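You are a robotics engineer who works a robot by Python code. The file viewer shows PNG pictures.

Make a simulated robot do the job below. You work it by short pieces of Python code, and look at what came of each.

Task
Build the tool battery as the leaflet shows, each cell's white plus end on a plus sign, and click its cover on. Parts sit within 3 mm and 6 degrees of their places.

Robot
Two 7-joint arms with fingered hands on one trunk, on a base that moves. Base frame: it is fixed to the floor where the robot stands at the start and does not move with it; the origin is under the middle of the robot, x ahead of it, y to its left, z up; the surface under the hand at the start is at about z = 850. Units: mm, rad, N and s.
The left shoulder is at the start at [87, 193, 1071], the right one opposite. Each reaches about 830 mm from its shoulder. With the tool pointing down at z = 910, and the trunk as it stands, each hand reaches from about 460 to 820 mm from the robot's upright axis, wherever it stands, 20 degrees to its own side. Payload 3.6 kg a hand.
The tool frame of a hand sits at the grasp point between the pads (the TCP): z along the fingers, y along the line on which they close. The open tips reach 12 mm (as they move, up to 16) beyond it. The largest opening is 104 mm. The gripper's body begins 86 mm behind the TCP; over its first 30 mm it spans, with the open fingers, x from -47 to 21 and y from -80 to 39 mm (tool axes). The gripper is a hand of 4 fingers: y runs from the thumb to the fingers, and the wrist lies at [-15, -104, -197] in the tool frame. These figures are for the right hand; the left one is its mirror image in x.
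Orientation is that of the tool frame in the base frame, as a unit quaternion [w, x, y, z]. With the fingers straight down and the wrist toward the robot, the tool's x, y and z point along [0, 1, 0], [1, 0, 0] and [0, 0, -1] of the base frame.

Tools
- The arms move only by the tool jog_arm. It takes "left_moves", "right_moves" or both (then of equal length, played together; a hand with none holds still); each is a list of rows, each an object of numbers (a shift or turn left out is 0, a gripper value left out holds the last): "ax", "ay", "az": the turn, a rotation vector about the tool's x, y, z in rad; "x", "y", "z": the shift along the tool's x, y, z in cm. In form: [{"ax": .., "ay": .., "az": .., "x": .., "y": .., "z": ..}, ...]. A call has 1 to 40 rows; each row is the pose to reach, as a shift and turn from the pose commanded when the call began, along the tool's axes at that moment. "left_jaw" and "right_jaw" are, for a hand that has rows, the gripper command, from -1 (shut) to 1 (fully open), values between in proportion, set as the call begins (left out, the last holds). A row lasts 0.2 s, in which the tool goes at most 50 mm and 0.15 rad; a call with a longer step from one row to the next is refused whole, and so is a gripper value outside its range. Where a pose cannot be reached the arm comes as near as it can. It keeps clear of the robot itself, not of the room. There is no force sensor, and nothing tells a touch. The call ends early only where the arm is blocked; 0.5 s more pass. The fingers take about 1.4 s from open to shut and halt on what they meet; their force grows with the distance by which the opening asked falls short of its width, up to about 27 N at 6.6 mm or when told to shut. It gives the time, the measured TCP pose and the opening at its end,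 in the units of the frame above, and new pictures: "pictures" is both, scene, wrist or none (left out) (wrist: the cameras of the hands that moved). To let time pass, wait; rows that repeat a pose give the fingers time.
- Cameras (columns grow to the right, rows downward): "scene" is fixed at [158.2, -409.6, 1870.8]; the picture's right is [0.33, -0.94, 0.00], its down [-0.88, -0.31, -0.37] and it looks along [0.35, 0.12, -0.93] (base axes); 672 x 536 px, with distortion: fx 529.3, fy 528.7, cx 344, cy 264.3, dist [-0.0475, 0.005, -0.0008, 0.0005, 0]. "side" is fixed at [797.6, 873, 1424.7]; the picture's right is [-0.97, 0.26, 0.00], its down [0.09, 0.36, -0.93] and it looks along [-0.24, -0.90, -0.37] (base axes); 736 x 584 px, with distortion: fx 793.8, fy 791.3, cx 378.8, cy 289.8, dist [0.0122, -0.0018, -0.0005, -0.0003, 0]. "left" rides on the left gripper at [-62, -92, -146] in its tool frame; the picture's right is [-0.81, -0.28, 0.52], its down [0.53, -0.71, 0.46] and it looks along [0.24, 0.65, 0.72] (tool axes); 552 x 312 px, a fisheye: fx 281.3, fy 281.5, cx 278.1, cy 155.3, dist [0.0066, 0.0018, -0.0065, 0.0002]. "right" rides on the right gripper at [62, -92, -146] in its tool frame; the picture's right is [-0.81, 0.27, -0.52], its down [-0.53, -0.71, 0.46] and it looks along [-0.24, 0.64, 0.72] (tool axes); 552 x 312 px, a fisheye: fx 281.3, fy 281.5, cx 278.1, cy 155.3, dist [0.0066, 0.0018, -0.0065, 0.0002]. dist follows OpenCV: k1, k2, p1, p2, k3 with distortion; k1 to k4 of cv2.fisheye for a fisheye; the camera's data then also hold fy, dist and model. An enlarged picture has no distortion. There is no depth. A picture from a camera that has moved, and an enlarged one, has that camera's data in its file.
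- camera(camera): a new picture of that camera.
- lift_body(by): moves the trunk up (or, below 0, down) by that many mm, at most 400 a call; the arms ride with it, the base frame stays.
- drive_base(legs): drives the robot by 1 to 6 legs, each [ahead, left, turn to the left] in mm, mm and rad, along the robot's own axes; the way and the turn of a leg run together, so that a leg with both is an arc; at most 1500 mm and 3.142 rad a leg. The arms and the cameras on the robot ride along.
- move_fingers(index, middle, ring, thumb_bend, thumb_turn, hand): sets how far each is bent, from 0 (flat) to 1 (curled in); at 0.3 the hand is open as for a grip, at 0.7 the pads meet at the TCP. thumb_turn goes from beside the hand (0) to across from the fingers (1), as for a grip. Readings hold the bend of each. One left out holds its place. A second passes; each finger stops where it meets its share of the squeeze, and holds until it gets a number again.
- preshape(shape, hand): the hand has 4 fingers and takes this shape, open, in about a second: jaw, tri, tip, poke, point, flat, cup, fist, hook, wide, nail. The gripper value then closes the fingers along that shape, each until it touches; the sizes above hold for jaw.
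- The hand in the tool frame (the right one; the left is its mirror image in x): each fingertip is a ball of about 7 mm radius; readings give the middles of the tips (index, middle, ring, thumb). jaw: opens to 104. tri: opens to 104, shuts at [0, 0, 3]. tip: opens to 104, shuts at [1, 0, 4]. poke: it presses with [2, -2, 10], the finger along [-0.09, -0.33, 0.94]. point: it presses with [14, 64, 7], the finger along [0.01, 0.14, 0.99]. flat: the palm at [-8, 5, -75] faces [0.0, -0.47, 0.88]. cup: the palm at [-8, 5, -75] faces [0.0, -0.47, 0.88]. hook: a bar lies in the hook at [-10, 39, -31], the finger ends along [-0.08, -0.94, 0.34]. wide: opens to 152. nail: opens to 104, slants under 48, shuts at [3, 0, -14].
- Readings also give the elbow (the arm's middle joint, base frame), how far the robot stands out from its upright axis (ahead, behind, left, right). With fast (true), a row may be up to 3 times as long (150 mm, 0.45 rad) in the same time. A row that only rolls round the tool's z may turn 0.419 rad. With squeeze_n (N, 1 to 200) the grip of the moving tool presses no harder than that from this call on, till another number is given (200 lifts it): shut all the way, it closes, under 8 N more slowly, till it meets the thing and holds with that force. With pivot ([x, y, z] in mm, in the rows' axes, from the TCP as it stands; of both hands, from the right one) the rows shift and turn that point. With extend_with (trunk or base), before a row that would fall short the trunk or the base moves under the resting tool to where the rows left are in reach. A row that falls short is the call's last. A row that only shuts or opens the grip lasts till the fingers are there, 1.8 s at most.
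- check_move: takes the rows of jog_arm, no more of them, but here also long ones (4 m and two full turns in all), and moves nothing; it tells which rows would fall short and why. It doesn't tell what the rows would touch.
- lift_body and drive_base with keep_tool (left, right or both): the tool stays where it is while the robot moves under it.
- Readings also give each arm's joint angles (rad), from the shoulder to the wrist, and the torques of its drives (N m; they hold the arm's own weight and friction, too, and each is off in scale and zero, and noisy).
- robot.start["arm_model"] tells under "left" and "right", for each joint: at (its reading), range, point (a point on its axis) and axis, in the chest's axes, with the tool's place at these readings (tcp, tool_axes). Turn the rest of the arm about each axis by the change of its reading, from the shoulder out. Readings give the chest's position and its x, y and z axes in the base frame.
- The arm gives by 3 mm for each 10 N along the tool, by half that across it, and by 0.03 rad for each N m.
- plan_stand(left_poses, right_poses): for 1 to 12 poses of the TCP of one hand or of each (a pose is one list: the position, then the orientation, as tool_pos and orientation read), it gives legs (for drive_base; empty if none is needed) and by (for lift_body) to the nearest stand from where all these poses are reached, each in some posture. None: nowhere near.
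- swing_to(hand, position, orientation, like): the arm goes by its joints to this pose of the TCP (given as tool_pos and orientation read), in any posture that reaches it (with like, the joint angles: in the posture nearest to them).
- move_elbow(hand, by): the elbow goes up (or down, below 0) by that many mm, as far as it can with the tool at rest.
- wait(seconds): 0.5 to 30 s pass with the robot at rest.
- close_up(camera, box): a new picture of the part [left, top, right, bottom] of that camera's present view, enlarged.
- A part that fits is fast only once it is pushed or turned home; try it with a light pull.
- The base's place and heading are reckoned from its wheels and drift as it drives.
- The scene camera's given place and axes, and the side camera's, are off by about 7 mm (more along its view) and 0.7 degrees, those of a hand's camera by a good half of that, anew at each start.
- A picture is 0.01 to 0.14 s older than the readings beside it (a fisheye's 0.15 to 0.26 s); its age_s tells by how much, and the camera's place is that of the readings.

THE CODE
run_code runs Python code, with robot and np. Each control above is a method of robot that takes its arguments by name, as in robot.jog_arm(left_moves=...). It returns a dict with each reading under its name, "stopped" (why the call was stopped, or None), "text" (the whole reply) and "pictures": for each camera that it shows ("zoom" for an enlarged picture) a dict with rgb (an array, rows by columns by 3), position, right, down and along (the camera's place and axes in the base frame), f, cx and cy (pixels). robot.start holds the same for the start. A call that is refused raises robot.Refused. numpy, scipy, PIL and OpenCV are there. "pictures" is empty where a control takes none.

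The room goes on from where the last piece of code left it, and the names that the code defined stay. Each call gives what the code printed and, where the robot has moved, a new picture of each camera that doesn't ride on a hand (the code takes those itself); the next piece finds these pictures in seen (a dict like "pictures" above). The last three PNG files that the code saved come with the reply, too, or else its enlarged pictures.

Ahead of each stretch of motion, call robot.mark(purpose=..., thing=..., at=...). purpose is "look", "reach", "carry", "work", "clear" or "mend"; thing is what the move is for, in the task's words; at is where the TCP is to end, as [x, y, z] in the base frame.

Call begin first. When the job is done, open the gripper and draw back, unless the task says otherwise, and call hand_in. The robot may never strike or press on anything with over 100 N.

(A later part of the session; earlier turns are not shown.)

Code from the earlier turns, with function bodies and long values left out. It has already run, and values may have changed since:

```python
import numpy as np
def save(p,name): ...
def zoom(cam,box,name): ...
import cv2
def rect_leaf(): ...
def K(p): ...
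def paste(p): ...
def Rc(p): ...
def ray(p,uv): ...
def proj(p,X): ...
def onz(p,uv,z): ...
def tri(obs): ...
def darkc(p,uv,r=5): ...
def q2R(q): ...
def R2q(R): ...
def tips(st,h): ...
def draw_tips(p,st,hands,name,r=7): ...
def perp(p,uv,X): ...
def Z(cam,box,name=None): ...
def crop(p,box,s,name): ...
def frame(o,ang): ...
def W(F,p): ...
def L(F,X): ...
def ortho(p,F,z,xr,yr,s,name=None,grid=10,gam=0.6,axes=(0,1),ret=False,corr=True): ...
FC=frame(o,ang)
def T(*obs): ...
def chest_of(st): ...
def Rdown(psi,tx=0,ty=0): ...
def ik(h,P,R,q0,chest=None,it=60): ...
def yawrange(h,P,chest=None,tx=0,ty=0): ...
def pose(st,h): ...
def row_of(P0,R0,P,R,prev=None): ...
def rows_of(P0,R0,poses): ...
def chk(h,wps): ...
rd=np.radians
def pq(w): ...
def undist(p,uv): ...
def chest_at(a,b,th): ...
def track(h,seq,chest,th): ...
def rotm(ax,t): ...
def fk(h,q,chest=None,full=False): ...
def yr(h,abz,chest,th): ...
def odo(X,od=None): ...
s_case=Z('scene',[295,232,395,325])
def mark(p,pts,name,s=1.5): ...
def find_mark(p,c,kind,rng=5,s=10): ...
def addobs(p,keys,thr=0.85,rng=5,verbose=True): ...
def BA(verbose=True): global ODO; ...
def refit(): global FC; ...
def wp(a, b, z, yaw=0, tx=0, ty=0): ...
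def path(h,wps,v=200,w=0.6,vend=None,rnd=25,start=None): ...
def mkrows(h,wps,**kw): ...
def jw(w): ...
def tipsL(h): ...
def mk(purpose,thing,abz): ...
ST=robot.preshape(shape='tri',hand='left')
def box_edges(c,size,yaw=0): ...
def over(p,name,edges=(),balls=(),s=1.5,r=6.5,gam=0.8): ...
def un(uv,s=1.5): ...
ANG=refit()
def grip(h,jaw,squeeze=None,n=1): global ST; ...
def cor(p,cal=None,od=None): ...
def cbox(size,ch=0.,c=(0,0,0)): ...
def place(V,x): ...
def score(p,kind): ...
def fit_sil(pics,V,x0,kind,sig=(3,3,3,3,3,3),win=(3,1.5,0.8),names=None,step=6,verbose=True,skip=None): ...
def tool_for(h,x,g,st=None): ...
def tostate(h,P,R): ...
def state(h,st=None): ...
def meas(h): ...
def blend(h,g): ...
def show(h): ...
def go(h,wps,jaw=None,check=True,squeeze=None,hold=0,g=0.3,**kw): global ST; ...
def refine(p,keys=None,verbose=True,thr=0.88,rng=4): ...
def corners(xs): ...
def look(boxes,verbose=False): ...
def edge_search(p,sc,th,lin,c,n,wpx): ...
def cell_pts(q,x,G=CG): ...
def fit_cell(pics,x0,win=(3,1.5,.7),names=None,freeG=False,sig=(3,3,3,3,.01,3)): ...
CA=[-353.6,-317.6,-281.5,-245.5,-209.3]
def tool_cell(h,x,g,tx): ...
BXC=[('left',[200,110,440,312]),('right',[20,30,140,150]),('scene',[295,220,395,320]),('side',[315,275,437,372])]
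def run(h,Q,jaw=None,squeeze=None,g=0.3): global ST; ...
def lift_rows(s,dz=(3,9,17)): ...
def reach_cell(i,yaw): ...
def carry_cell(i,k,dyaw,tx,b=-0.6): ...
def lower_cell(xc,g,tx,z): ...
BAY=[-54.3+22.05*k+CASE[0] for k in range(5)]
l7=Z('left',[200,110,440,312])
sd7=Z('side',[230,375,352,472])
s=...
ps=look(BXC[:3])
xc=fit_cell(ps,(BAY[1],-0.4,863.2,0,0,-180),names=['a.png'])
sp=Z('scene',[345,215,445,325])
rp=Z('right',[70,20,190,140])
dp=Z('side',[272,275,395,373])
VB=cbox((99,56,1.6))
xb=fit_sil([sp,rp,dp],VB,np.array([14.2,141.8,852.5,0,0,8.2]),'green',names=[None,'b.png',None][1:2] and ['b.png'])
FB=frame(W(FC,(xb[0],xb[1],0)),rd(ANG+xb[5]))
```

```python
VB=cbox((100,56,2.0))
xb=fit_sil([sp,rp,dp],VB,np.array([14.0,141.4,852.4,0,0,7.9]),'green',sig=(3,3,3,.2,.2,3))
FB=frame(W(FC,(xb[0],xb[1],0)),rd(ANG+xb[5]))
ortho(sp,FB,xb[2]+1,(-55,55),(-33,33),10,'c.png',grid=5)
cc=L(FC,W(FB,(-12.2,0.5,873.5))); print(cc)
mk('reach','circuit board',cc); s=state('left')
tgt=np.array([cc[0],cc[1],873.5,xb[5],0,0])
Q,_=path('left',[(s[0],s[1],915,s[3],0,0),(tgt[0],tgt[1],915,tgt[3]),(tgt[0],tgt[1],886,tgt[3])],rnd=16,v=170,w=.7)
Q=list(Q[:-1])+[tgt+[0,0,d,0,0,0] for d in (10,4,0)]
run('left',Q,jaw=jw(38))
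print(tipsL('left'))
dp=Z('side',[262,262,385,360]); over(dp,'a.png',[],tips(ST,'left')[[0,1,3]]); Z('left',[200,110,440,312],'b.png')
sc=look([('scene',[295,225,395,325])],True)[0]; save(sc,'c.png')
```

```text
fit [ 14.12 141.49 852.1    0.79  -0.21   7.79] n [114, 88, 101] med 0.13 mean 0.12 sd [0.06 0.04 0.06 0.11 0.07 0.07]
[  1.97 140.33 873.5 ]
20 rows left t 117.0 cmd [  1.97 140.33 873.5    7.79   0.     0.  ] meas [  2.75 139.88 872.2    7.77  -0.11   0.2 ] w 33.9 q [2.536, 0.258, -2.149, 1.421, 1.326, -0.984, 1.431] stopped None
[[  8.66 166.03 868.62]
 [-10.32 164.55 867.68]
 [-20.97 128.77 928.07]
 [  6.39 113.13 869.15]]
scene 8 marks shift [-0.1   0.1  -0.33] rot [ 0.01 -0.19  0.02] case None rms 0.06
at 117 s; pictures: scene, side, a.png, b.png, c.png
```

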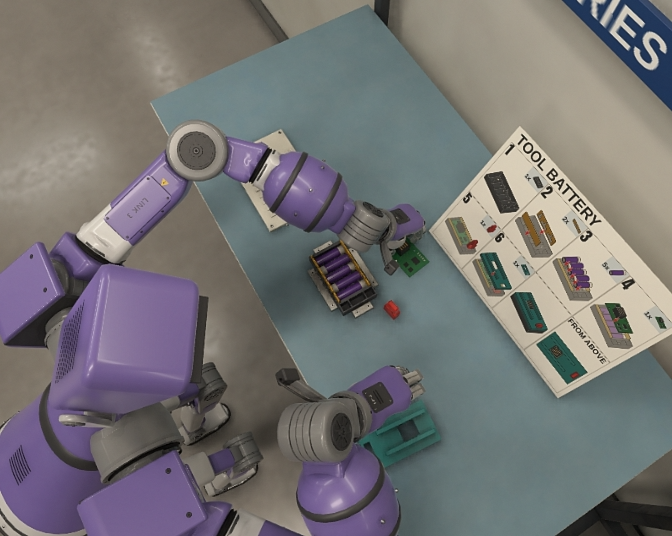

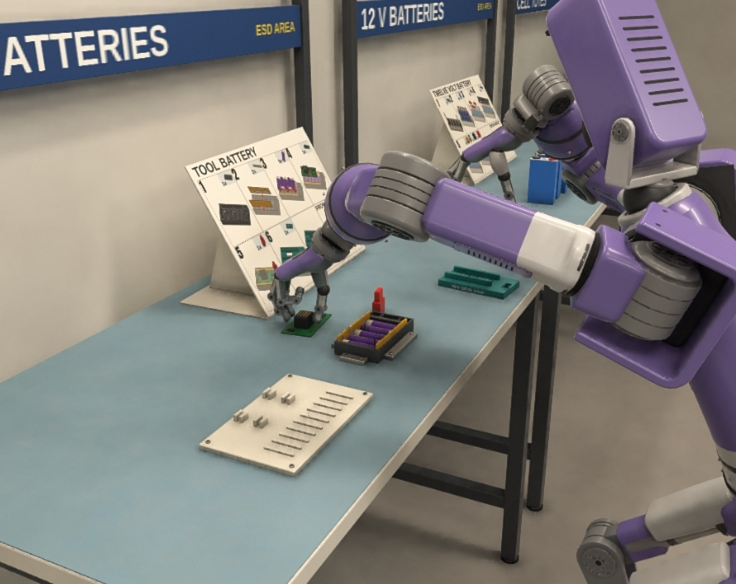

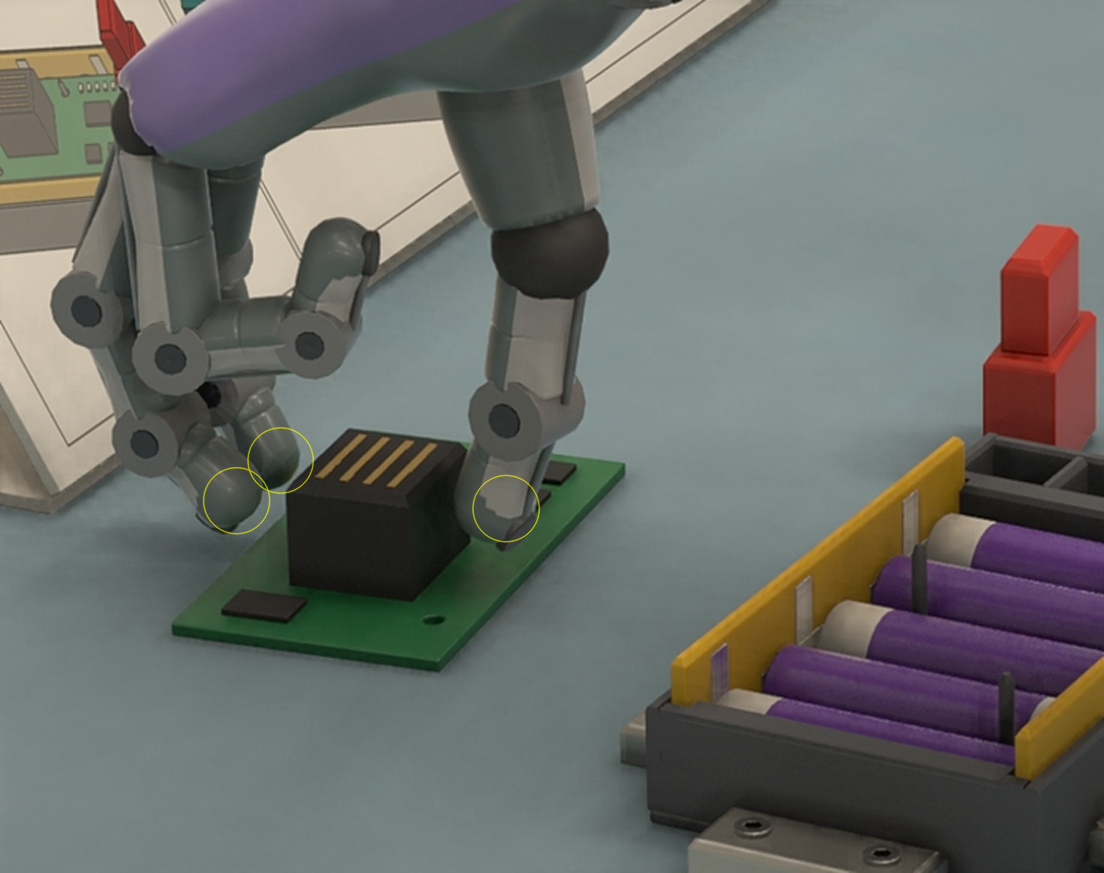

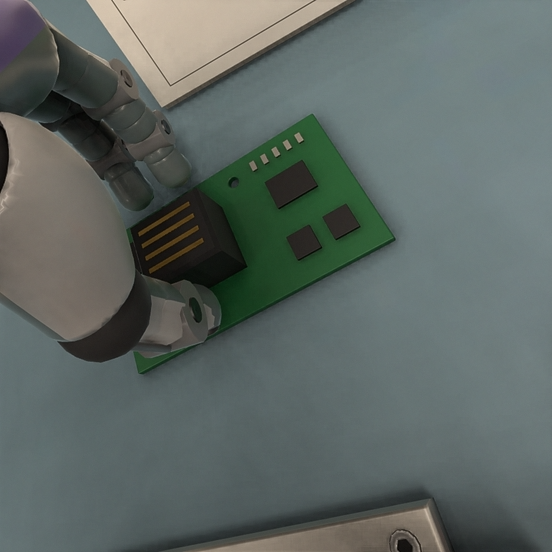

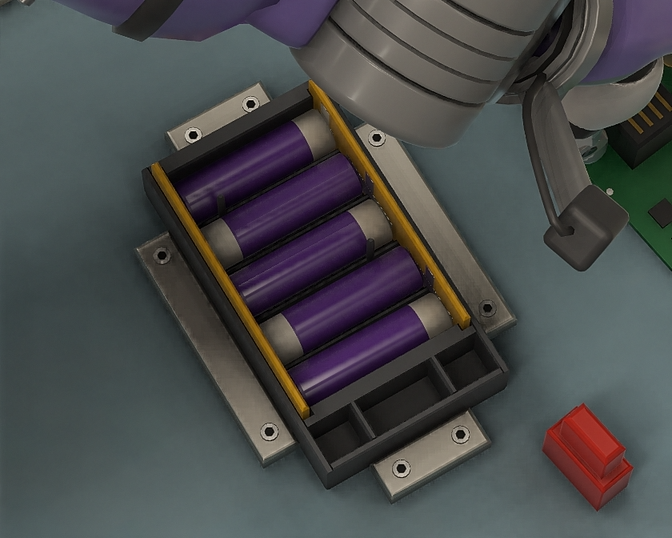

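```python
def case_shift(p,ref=s_case,verbose=True):
    out=[]
    for (x0,x1,y0,y1) in [(48,72,8,42),(48,72,-42,-8),(-74,-68.5,-42,-22),(-74,-68.5,22,42)]:
        try:
            a,_,_=ortho(ref,FC,874.2,(x0,x1),(y0,y1),10,ret=True); b,_,_=ortho(p,FC,874.2,(x0-3,x1+3),(y0-3,y1+3),10,ret=True)
            f=lambda im:cv2.Laplacian(cv2.GaussianBlur(np.log(im.astype(np.float32).mean(2)+10),(0,0),3),cv2.CV_32F)
            R=cv2.matchTemplate(f(b),f(a),cv2.TM_CCOEFF_NORMED); j,i=np.unravel_index(R.argmax(),R.shape); out.append((i/10-3,3-j/10,float(R.max())))
        except Exception as e: print(e)
    if verbose: print(np.round(out,2).tolist())
    return out
case_shift(sc)
sd=Z('side',[315,275,437,372]); refine(sd,thr=.78)
E2=[(W(FC,(x,y,872)),W(FC,(x,y,881.7))) for x,y in[(-43.25,-20.3),(0.75,19.9)]]
over(sd,'a.png',E2,s=2); over(sc,'b.png',E2,s=2)
grip('left',-1,10); print(tipsL('left'))
lp=Z('left',[200,110,440,312],'c.png')
```

```text
[[-0.1, -0.5, 0.85], [-0.1, -0.5, 0.91], [-0.2, -0.3, 0.72], [-0.2, -0.9, 0.49]]
side 4 marks shift [-0.13 -0.06 -0.01] rot [-0.05 -0.07 -0.07] case None rms 0.06
left t 118.3 cmd [  2.2  140.2  873.11   7.79  -0.03   0.06] meas [  2.88 139.73 872.3    7.77  -0.11   0.2 ] w 21.5 q [2.536, 0.258, -2.149, 1.421, 1.326, -0.984, 1.431] stopped None
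[[-8.6, 18.9, 4.6], [8.0, 19.9, 4.4], [25.2, -6.7, -60.3], [0.0, -17.5, 2.9]]
[[  8.83 159.62 867.71]
 [ -7.76 158.37 867.97]
 [-20.96 129.6  932.67]
 [  5.23 122.39 869.37]]
at 118 s; pictures: scene, side, a.png, b.png, c.png
```

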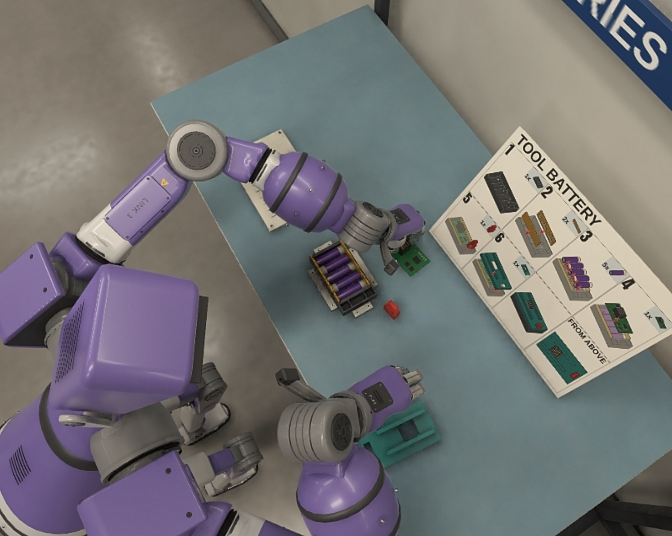

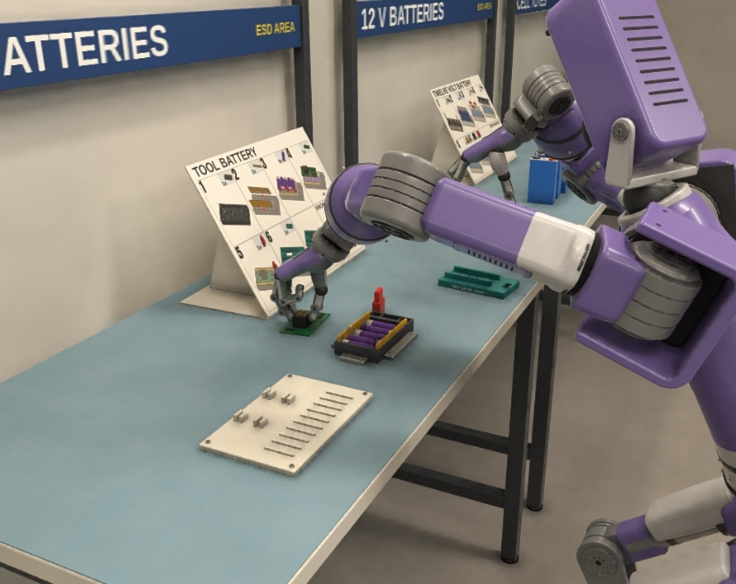

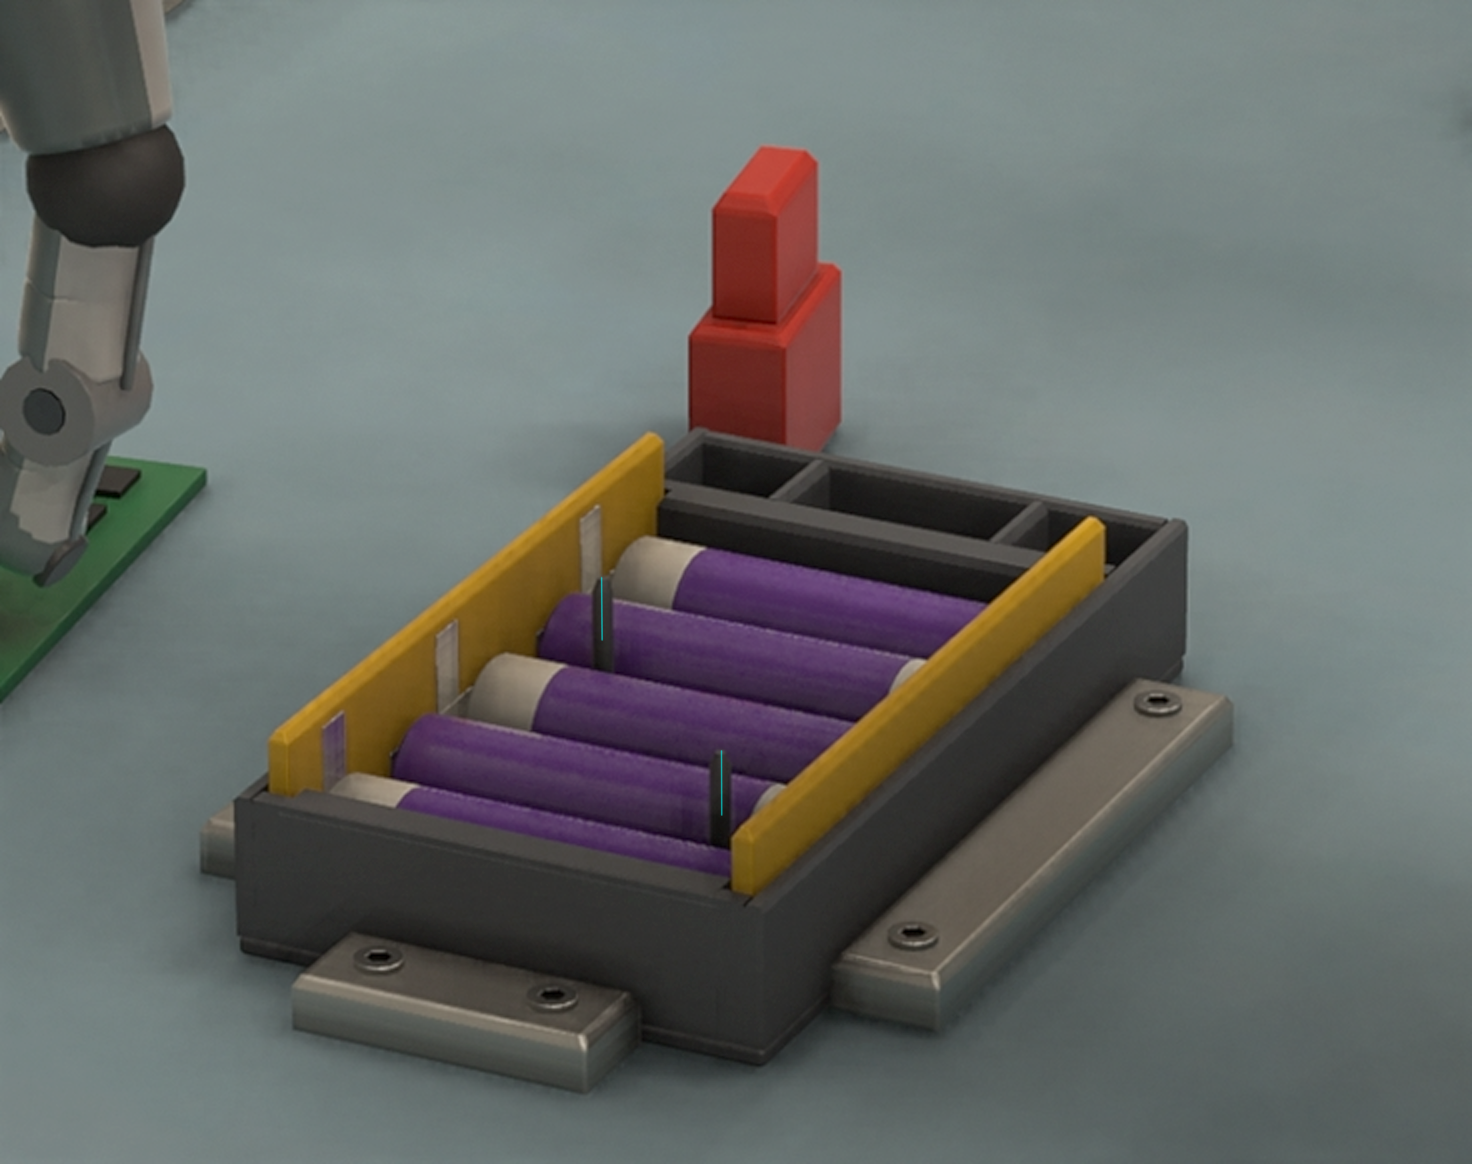

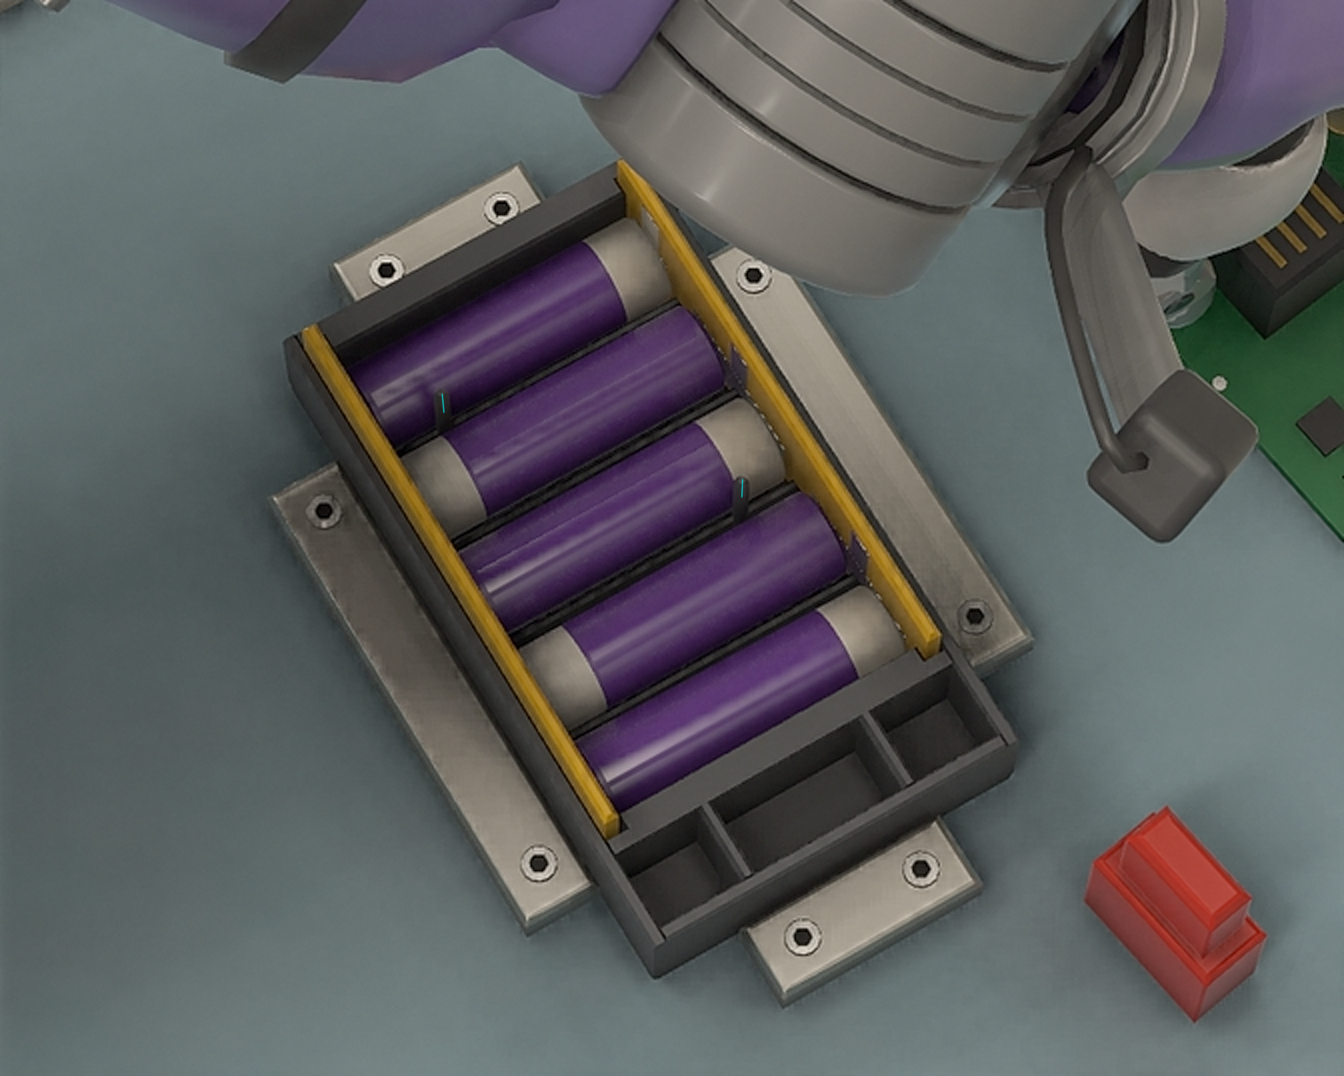

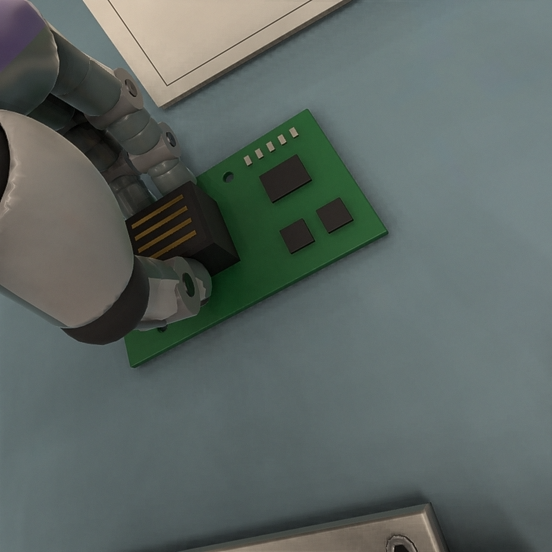

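```python
CASE=np.array([-0.12,-0.45,-0.05])
x=xb.copy(); x[1]+=2.0; x[3:5]=0
t=tool_for('left',x,np.array([-10.25,-0.25,887.5,0,0,0])); print(t); mk('carry','circuit board',t)
s=state('left'); Q0=lift_rows(s,(3,10,20)); up=t.copy(); up[2]+=14
Q,_=path('left',[(s[0],s[1]-3,up[2],s[3],0,0),up,t],start=Q0[-1],rnd=16,v=140,w=.7)
run('left',Q0+list(Q)); print(ST['left_fingertips'])
BXB=[('left',[200,110,440,312]),('right',[20,30,140,150]),('scene',[295,220,395,320]),('side',[315,275,437,372])]
ps=look(BXB,True)
xb2=fit_sil(ps,VB,np.array([-10.25,-0.25,887.5,0,0,0]),'green',win=(4,2,.8),names=['a.png','b.png','x.png','c.png'])
```

```text
[-22.51  -1.9  908.51  -0.01  -0.03   0.06]
13 rows left t 121.3 cmd [-22.51  -1.9  908.51  -0.01  -0.03   0.06] meas [-22.21  -1.74 909.3    0.08   0.21   0.1 ] w 21.3 q [2.625, 0.607, -1.963, 2.103, 1.166, -1.23, 1.588] stopped None
[[-8.6, 18.9, 4.6], [8.0, 19.9, 4.4], [24.8, -5.3, -65.6], [0.0, -17.5, 2.9]]
left 4 marks shift [0.78 2.27 0.7 ] rot [ 1.15 -1.27  1.2 ] case None rms 0.02
right 5 marks shift [ 0.02  1.47 -0.18] rot [-0.99  0.35  0.59] case None rms 0.04
scene 5 marks shift [-0.1   0.1  -0.21] rot [-0.   -0.08 -0.05] case None rms 0.06
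side 4 marks shift [-0.13 -0.06 -0.01] rot [-0.05 -0.07 -0.07] case None rms 0.06
fit [ -9.83  -0.16 888.72   0.4   -0.46  -0.77] n [98, 92, 75, 94] med 0.32 mean 0.03 sd [0.05 0.05 0.09 0.15 0.1  0.09]
at 121 s; pictures: scene, side, b.png, x.png, c.png
```

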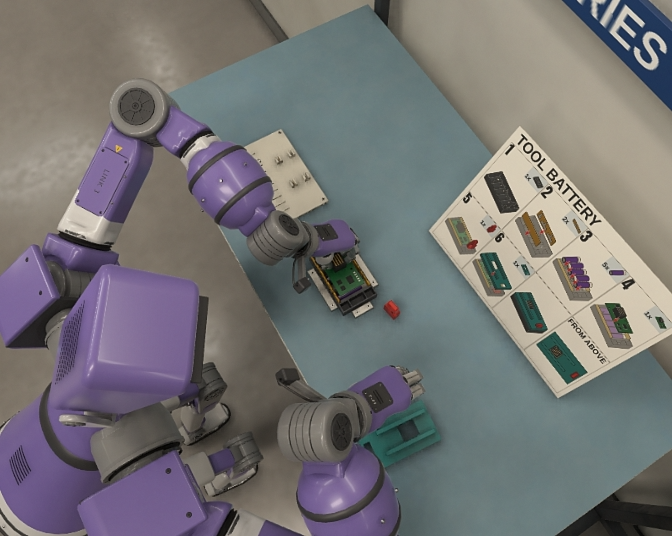

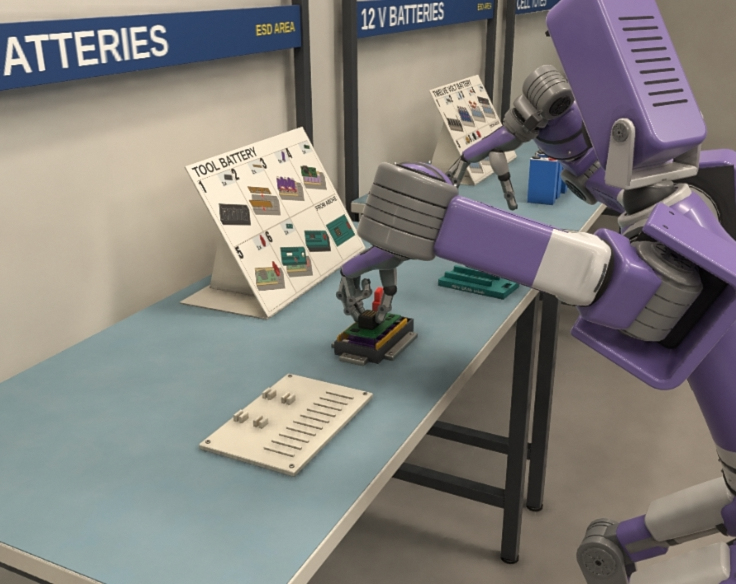

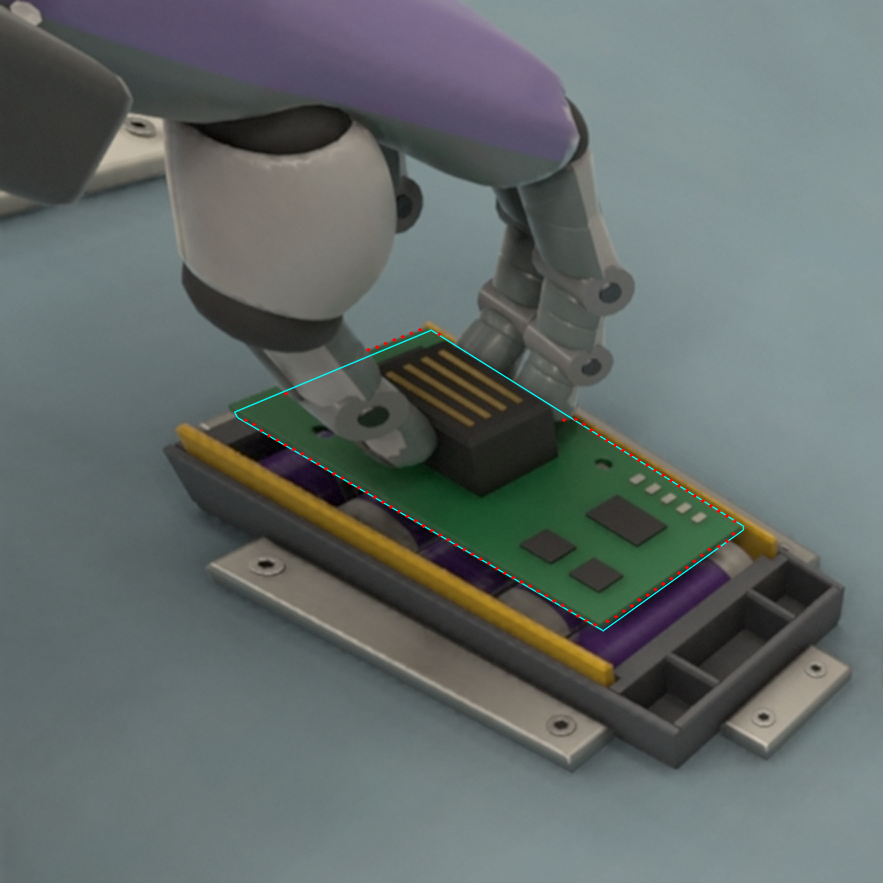

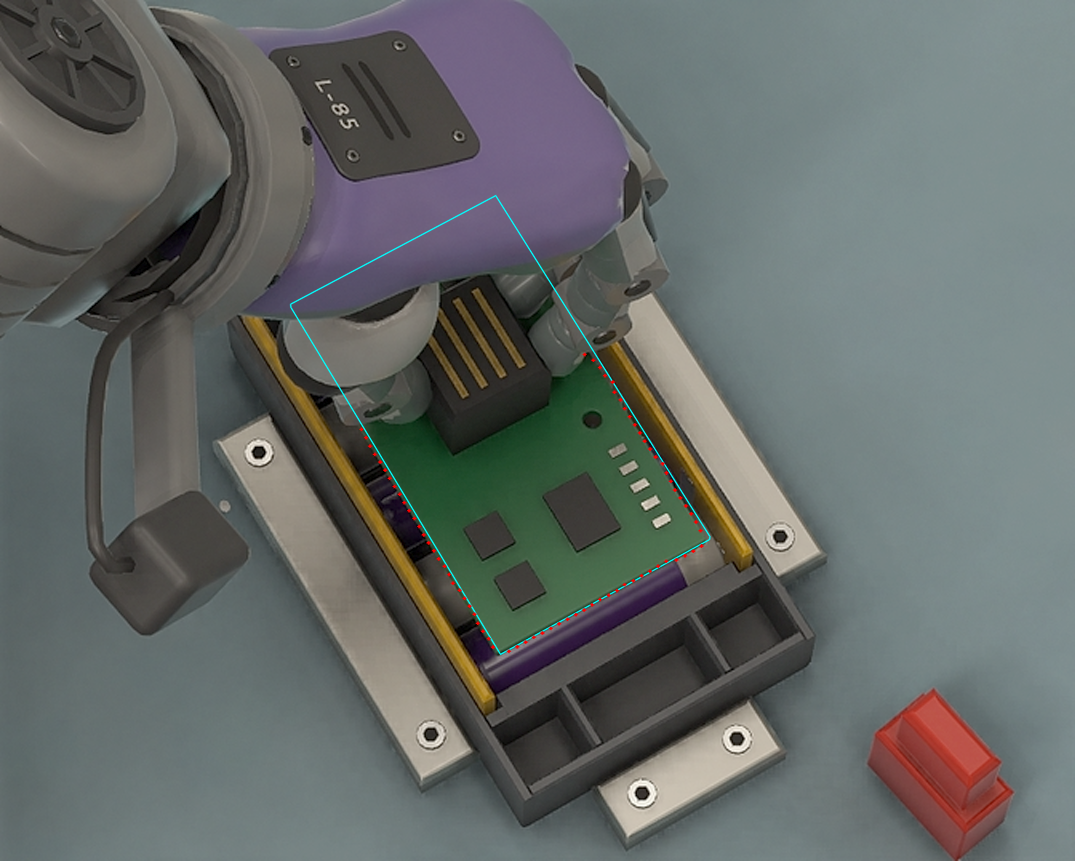

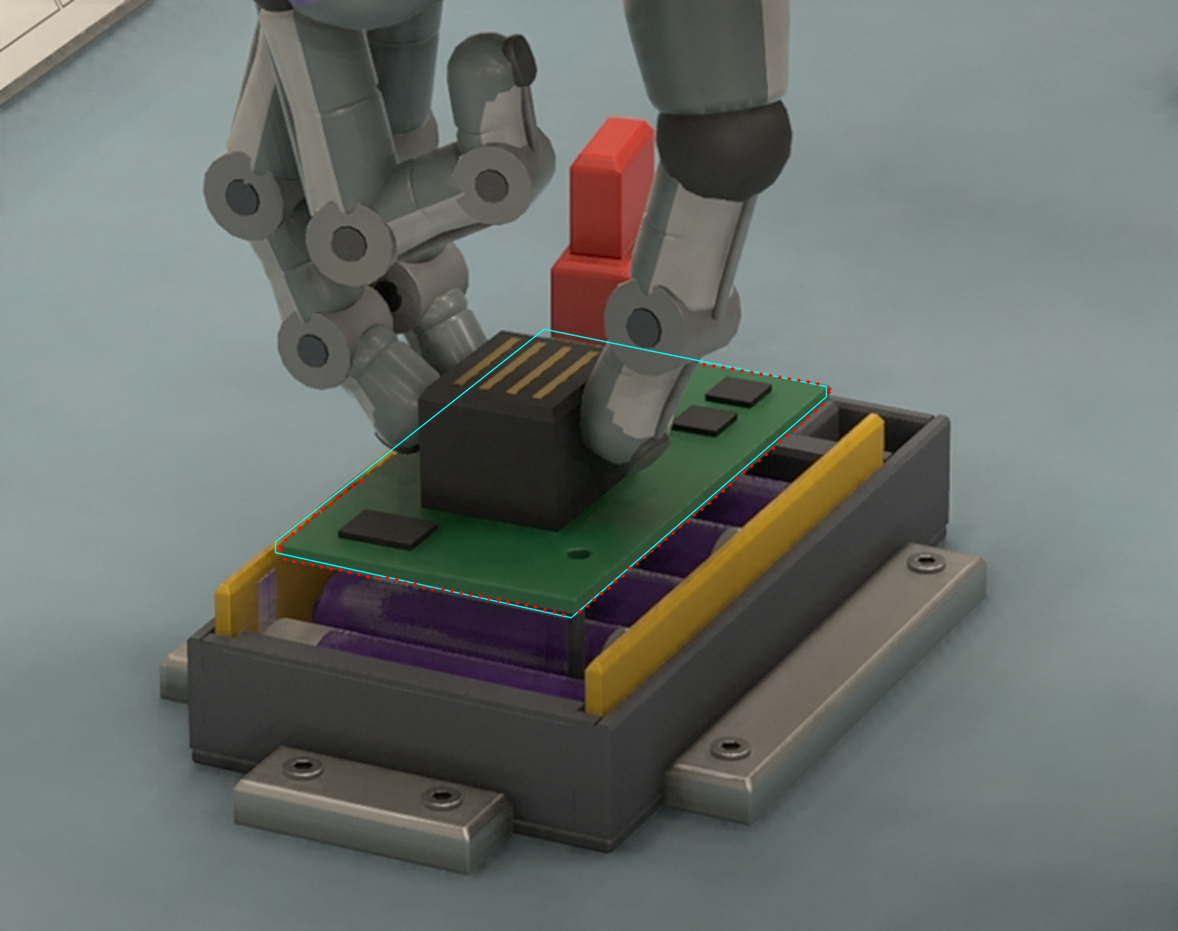

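```python
u=lambda x,y:un((x,y),1.6)
print('H1',T((ps[1],u(321,431)),(ps[3],u(578,553))))
print('H2',T((ps[1],u(603,463)),(ps[2],u(592,420))))
for sel in ([1,2,3],[0,2,3],[2,3]):
    x=fit_sil([ps[i] for i in sel],VB,xb2,'green',win=(3,1.5,.8)); print(L(FC,place(np.array([[-33.2,-20.1,1],[11,20.1,1]]),x)).tolist())
xb2=fit_sil(ps,VB,x,'green',win=(3,1.5,.8),names=['a.png'])
```

```text
H1 (array([-44.24, -20.81, 891.05]), array([0.25, 0.25]))
H2 (array([  2.47,  17.97, 892.65]), array([0.24, 0.24]))
fit [-10.62  -0.7  888.77  -1.27  -0.22  -1.09] n [97, 75, 96] med 0.33 mean 0.22 sd [0.08 0.05 0.05 0.15 0.07 0.09]
[[-44.2010874602305, -20.133149659682932, 890.0790955923796], [0.7590740657225136, 19.20837897948298, 889.3663544795602]]
fit [ -9.8   -0.76 888.45  -0.45  -0.27  -0.75] n [99, 76, 95] med 0.26 mean 0.03 sd [0.05 0.06 0.07 0.15 0.07 0.09]
[[-43.263649888143874, -20.418624848470962, 889.4457547559871], [1.4579261212252088, 19.200177030636883, 889.3400338866177]]
fit [ -9.75  -0.94 888.38  -0.69  -0.22  -0.69] n [76, 95] med 0.14 mean 0.03 sd [0.09 0.06 0.09 0.22 0.08 0.11]
[[-43.19250734065645, -20.623552739662014, 889.4885946212131], [1.4891578067743239, 19.03921134835234, 889.1820908669243]]
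fit [ -9.83  -0.14 888.68   0.39  -0.51  -0.76] n [96, 92, 75, 93] med 0.33 mean 0.01 sd [0.05 0.05 0.09 0.15 0.11 0.09]
at 121 s; pictures: a.png
```

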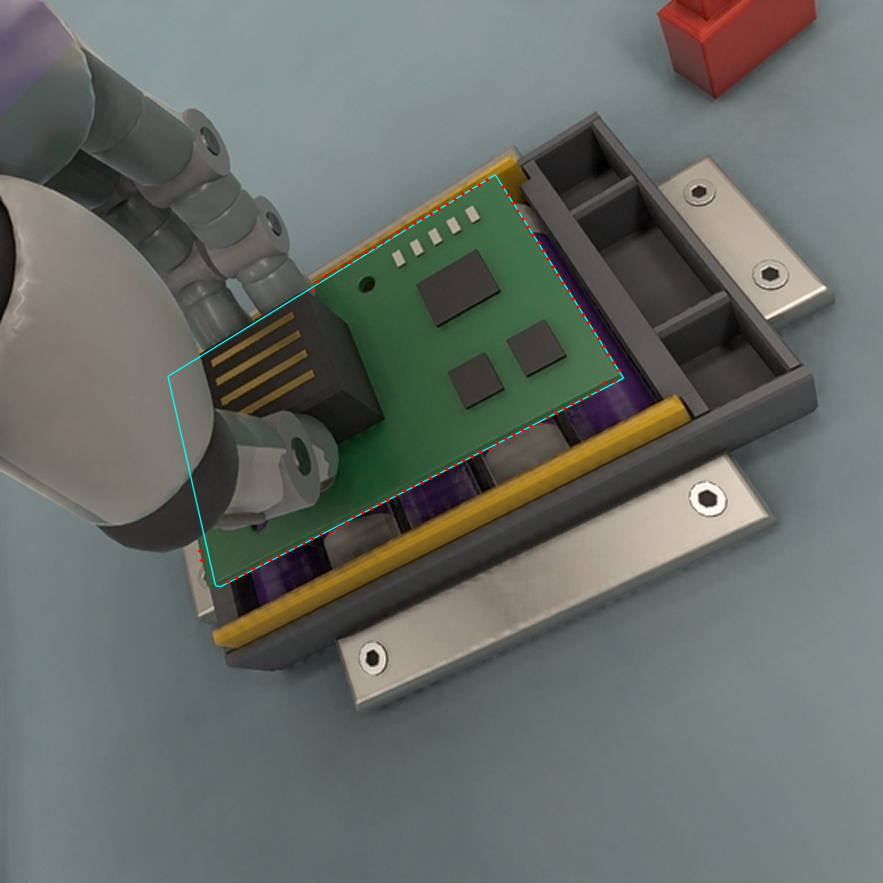

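```python
ref_im,rx,ry=ortho(sp,FB,853.1,(-55,55),(-33,33),10,ret=True)
print('H2',T((ps[0],u(367,284)),(ps[2],u(592,420))),T((ps[0],u(367,284)),(ps[1],u(603,463))))
print('LED5',T((ps[0],u(472,213)),(ps[2],u(661,521))),T((ps[0],u(472,213)),(ps[1],u(698,517))),T((ps[2],u(661,521)),(ps[1],u(698,517))))
print('chip',T((ps[0],u(536,347)),(ps[3],u(738,390))),T((ps[2],u(520,584)),(ps[3],u(738,390))),T((ps[1],u(596,574)),(ps[3],u(738,390))))
for p,n in zip(ps[:3],('a.png','b.png','c.png')): ortho(p,FC,889.6,(-65,75),(-45,45),8,n,grid=5)
```

```text
H2 (array([  2.11,  18.3 , 892.11]), array([0.38, 0.38])) (array([  1.66,  18.56, 891.76]), array([0.09, 0.09]))
LED5 (array([ 31.97,  19.1 , 893.02]), array([0.47, 0.47])) (array([ 31.56,  19.3 , 892.87]), array([0.17, 0.17])) (array([ 32.38,  18.59, 893.79]), array([0.29, 0.29]))
chip (array([ 28.67, -16.45, 891.42]), array([0.39, 0.39])) (array([ 28.54, -16.83, 891.36]), array([0.05, 0.05])) (array([ 28.04, -16.7 , 891.81]), array([0.46, 0.46]))
at 121 s; pictures: a.png, b.png, c.png
```

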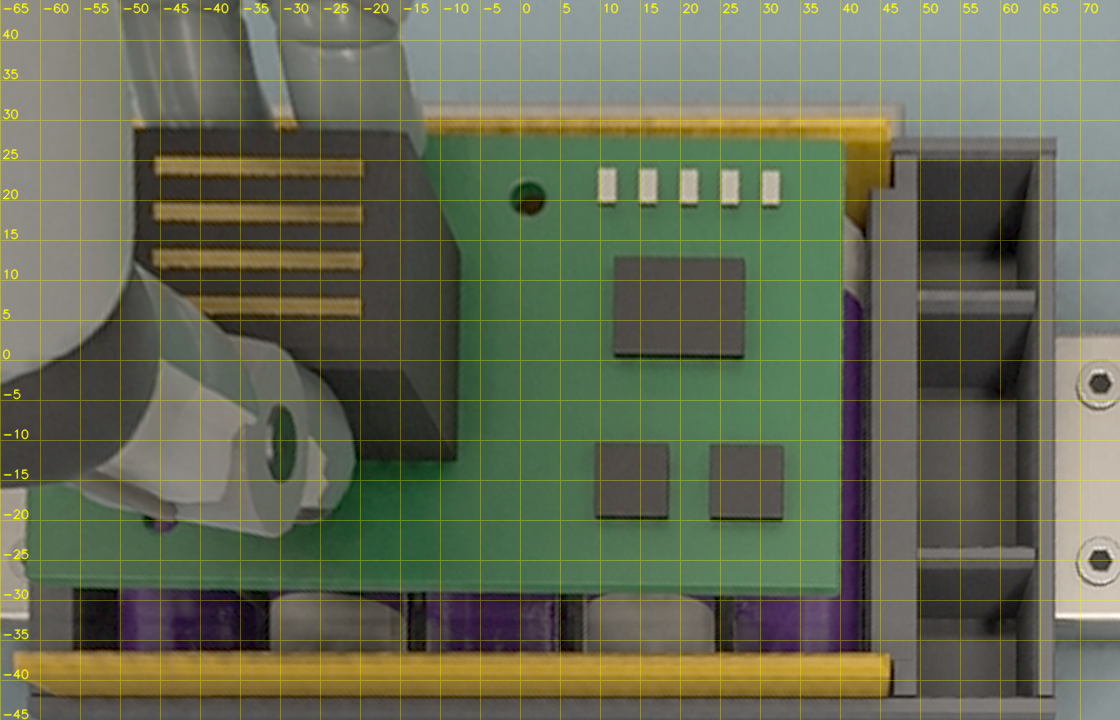

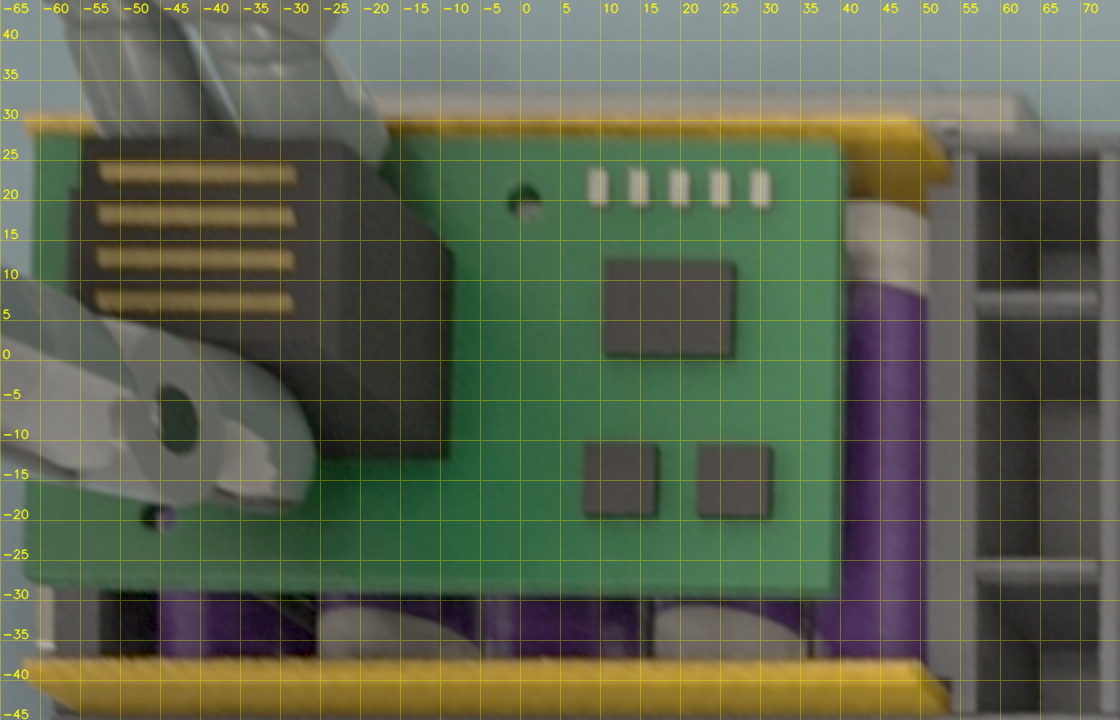

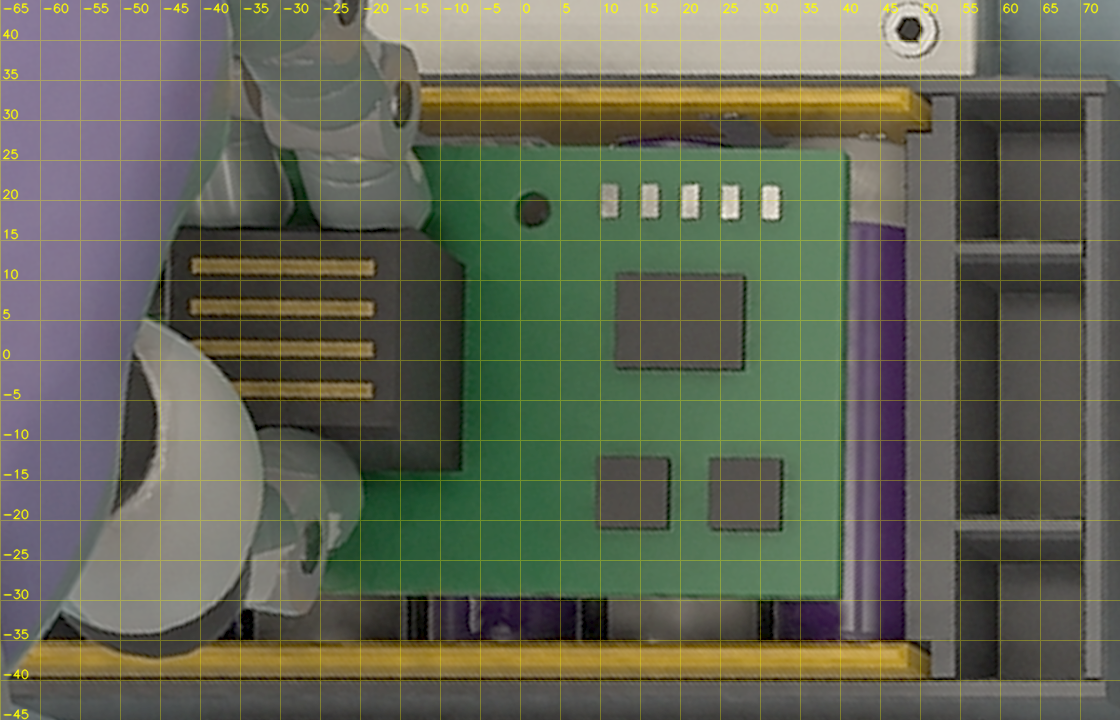

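```python
x=np.array([-9.75,-0.9,888.4,-0.6,-0.22,-0.69])
t1=tool_for('left',x,np.array([-10.25,-0.25,884.5,0,0,0])); t2=tool_for('left',x,np.array([-10.25,-0.25,879.0,0,0,0]))
go('left',[t1,t2],v=15,rnd=1,g=.15,hold=1)
ps=look(BXB)
xb2=fit_sil(ps,VB,np.array([-10.25,-0.25,879.0,0,0,0]),'green',win=(3,1.5,.8),names=['x.png','a.png','b.png','c.png'])
print(L(FC,place(np.array([[-33.2,-20.1,1],[11,20.1,1]]),xb2)).tolist())
```

```text
7 rows left t 122.8 cmd [-22.83  -1.56 899.38   0.71  -0.56   0.29] meas [-23.31  -1.36 898.9    0.34  -0.4    0.32] w 21.3 q [2.604, 0.602, -1.976, 2.115, 1.121, -1.236, 1.625] stopped None
fit [-10.72  -0.02 878.46  -1.43  -0.38  -0.52] n [98, 96, 73, 105] med 0.27 mean 0.12 sd [0.06 0.05 0.06 0.11 0.08 0.08]
[[-44.11288573212102, -19.786742399273237, 879.7310958158118], [0.4543680346280163, 19.99956710516988, 879.0314761285175]]
at 123 s; pictures: scene, side, a.png, b.png, c.png
```

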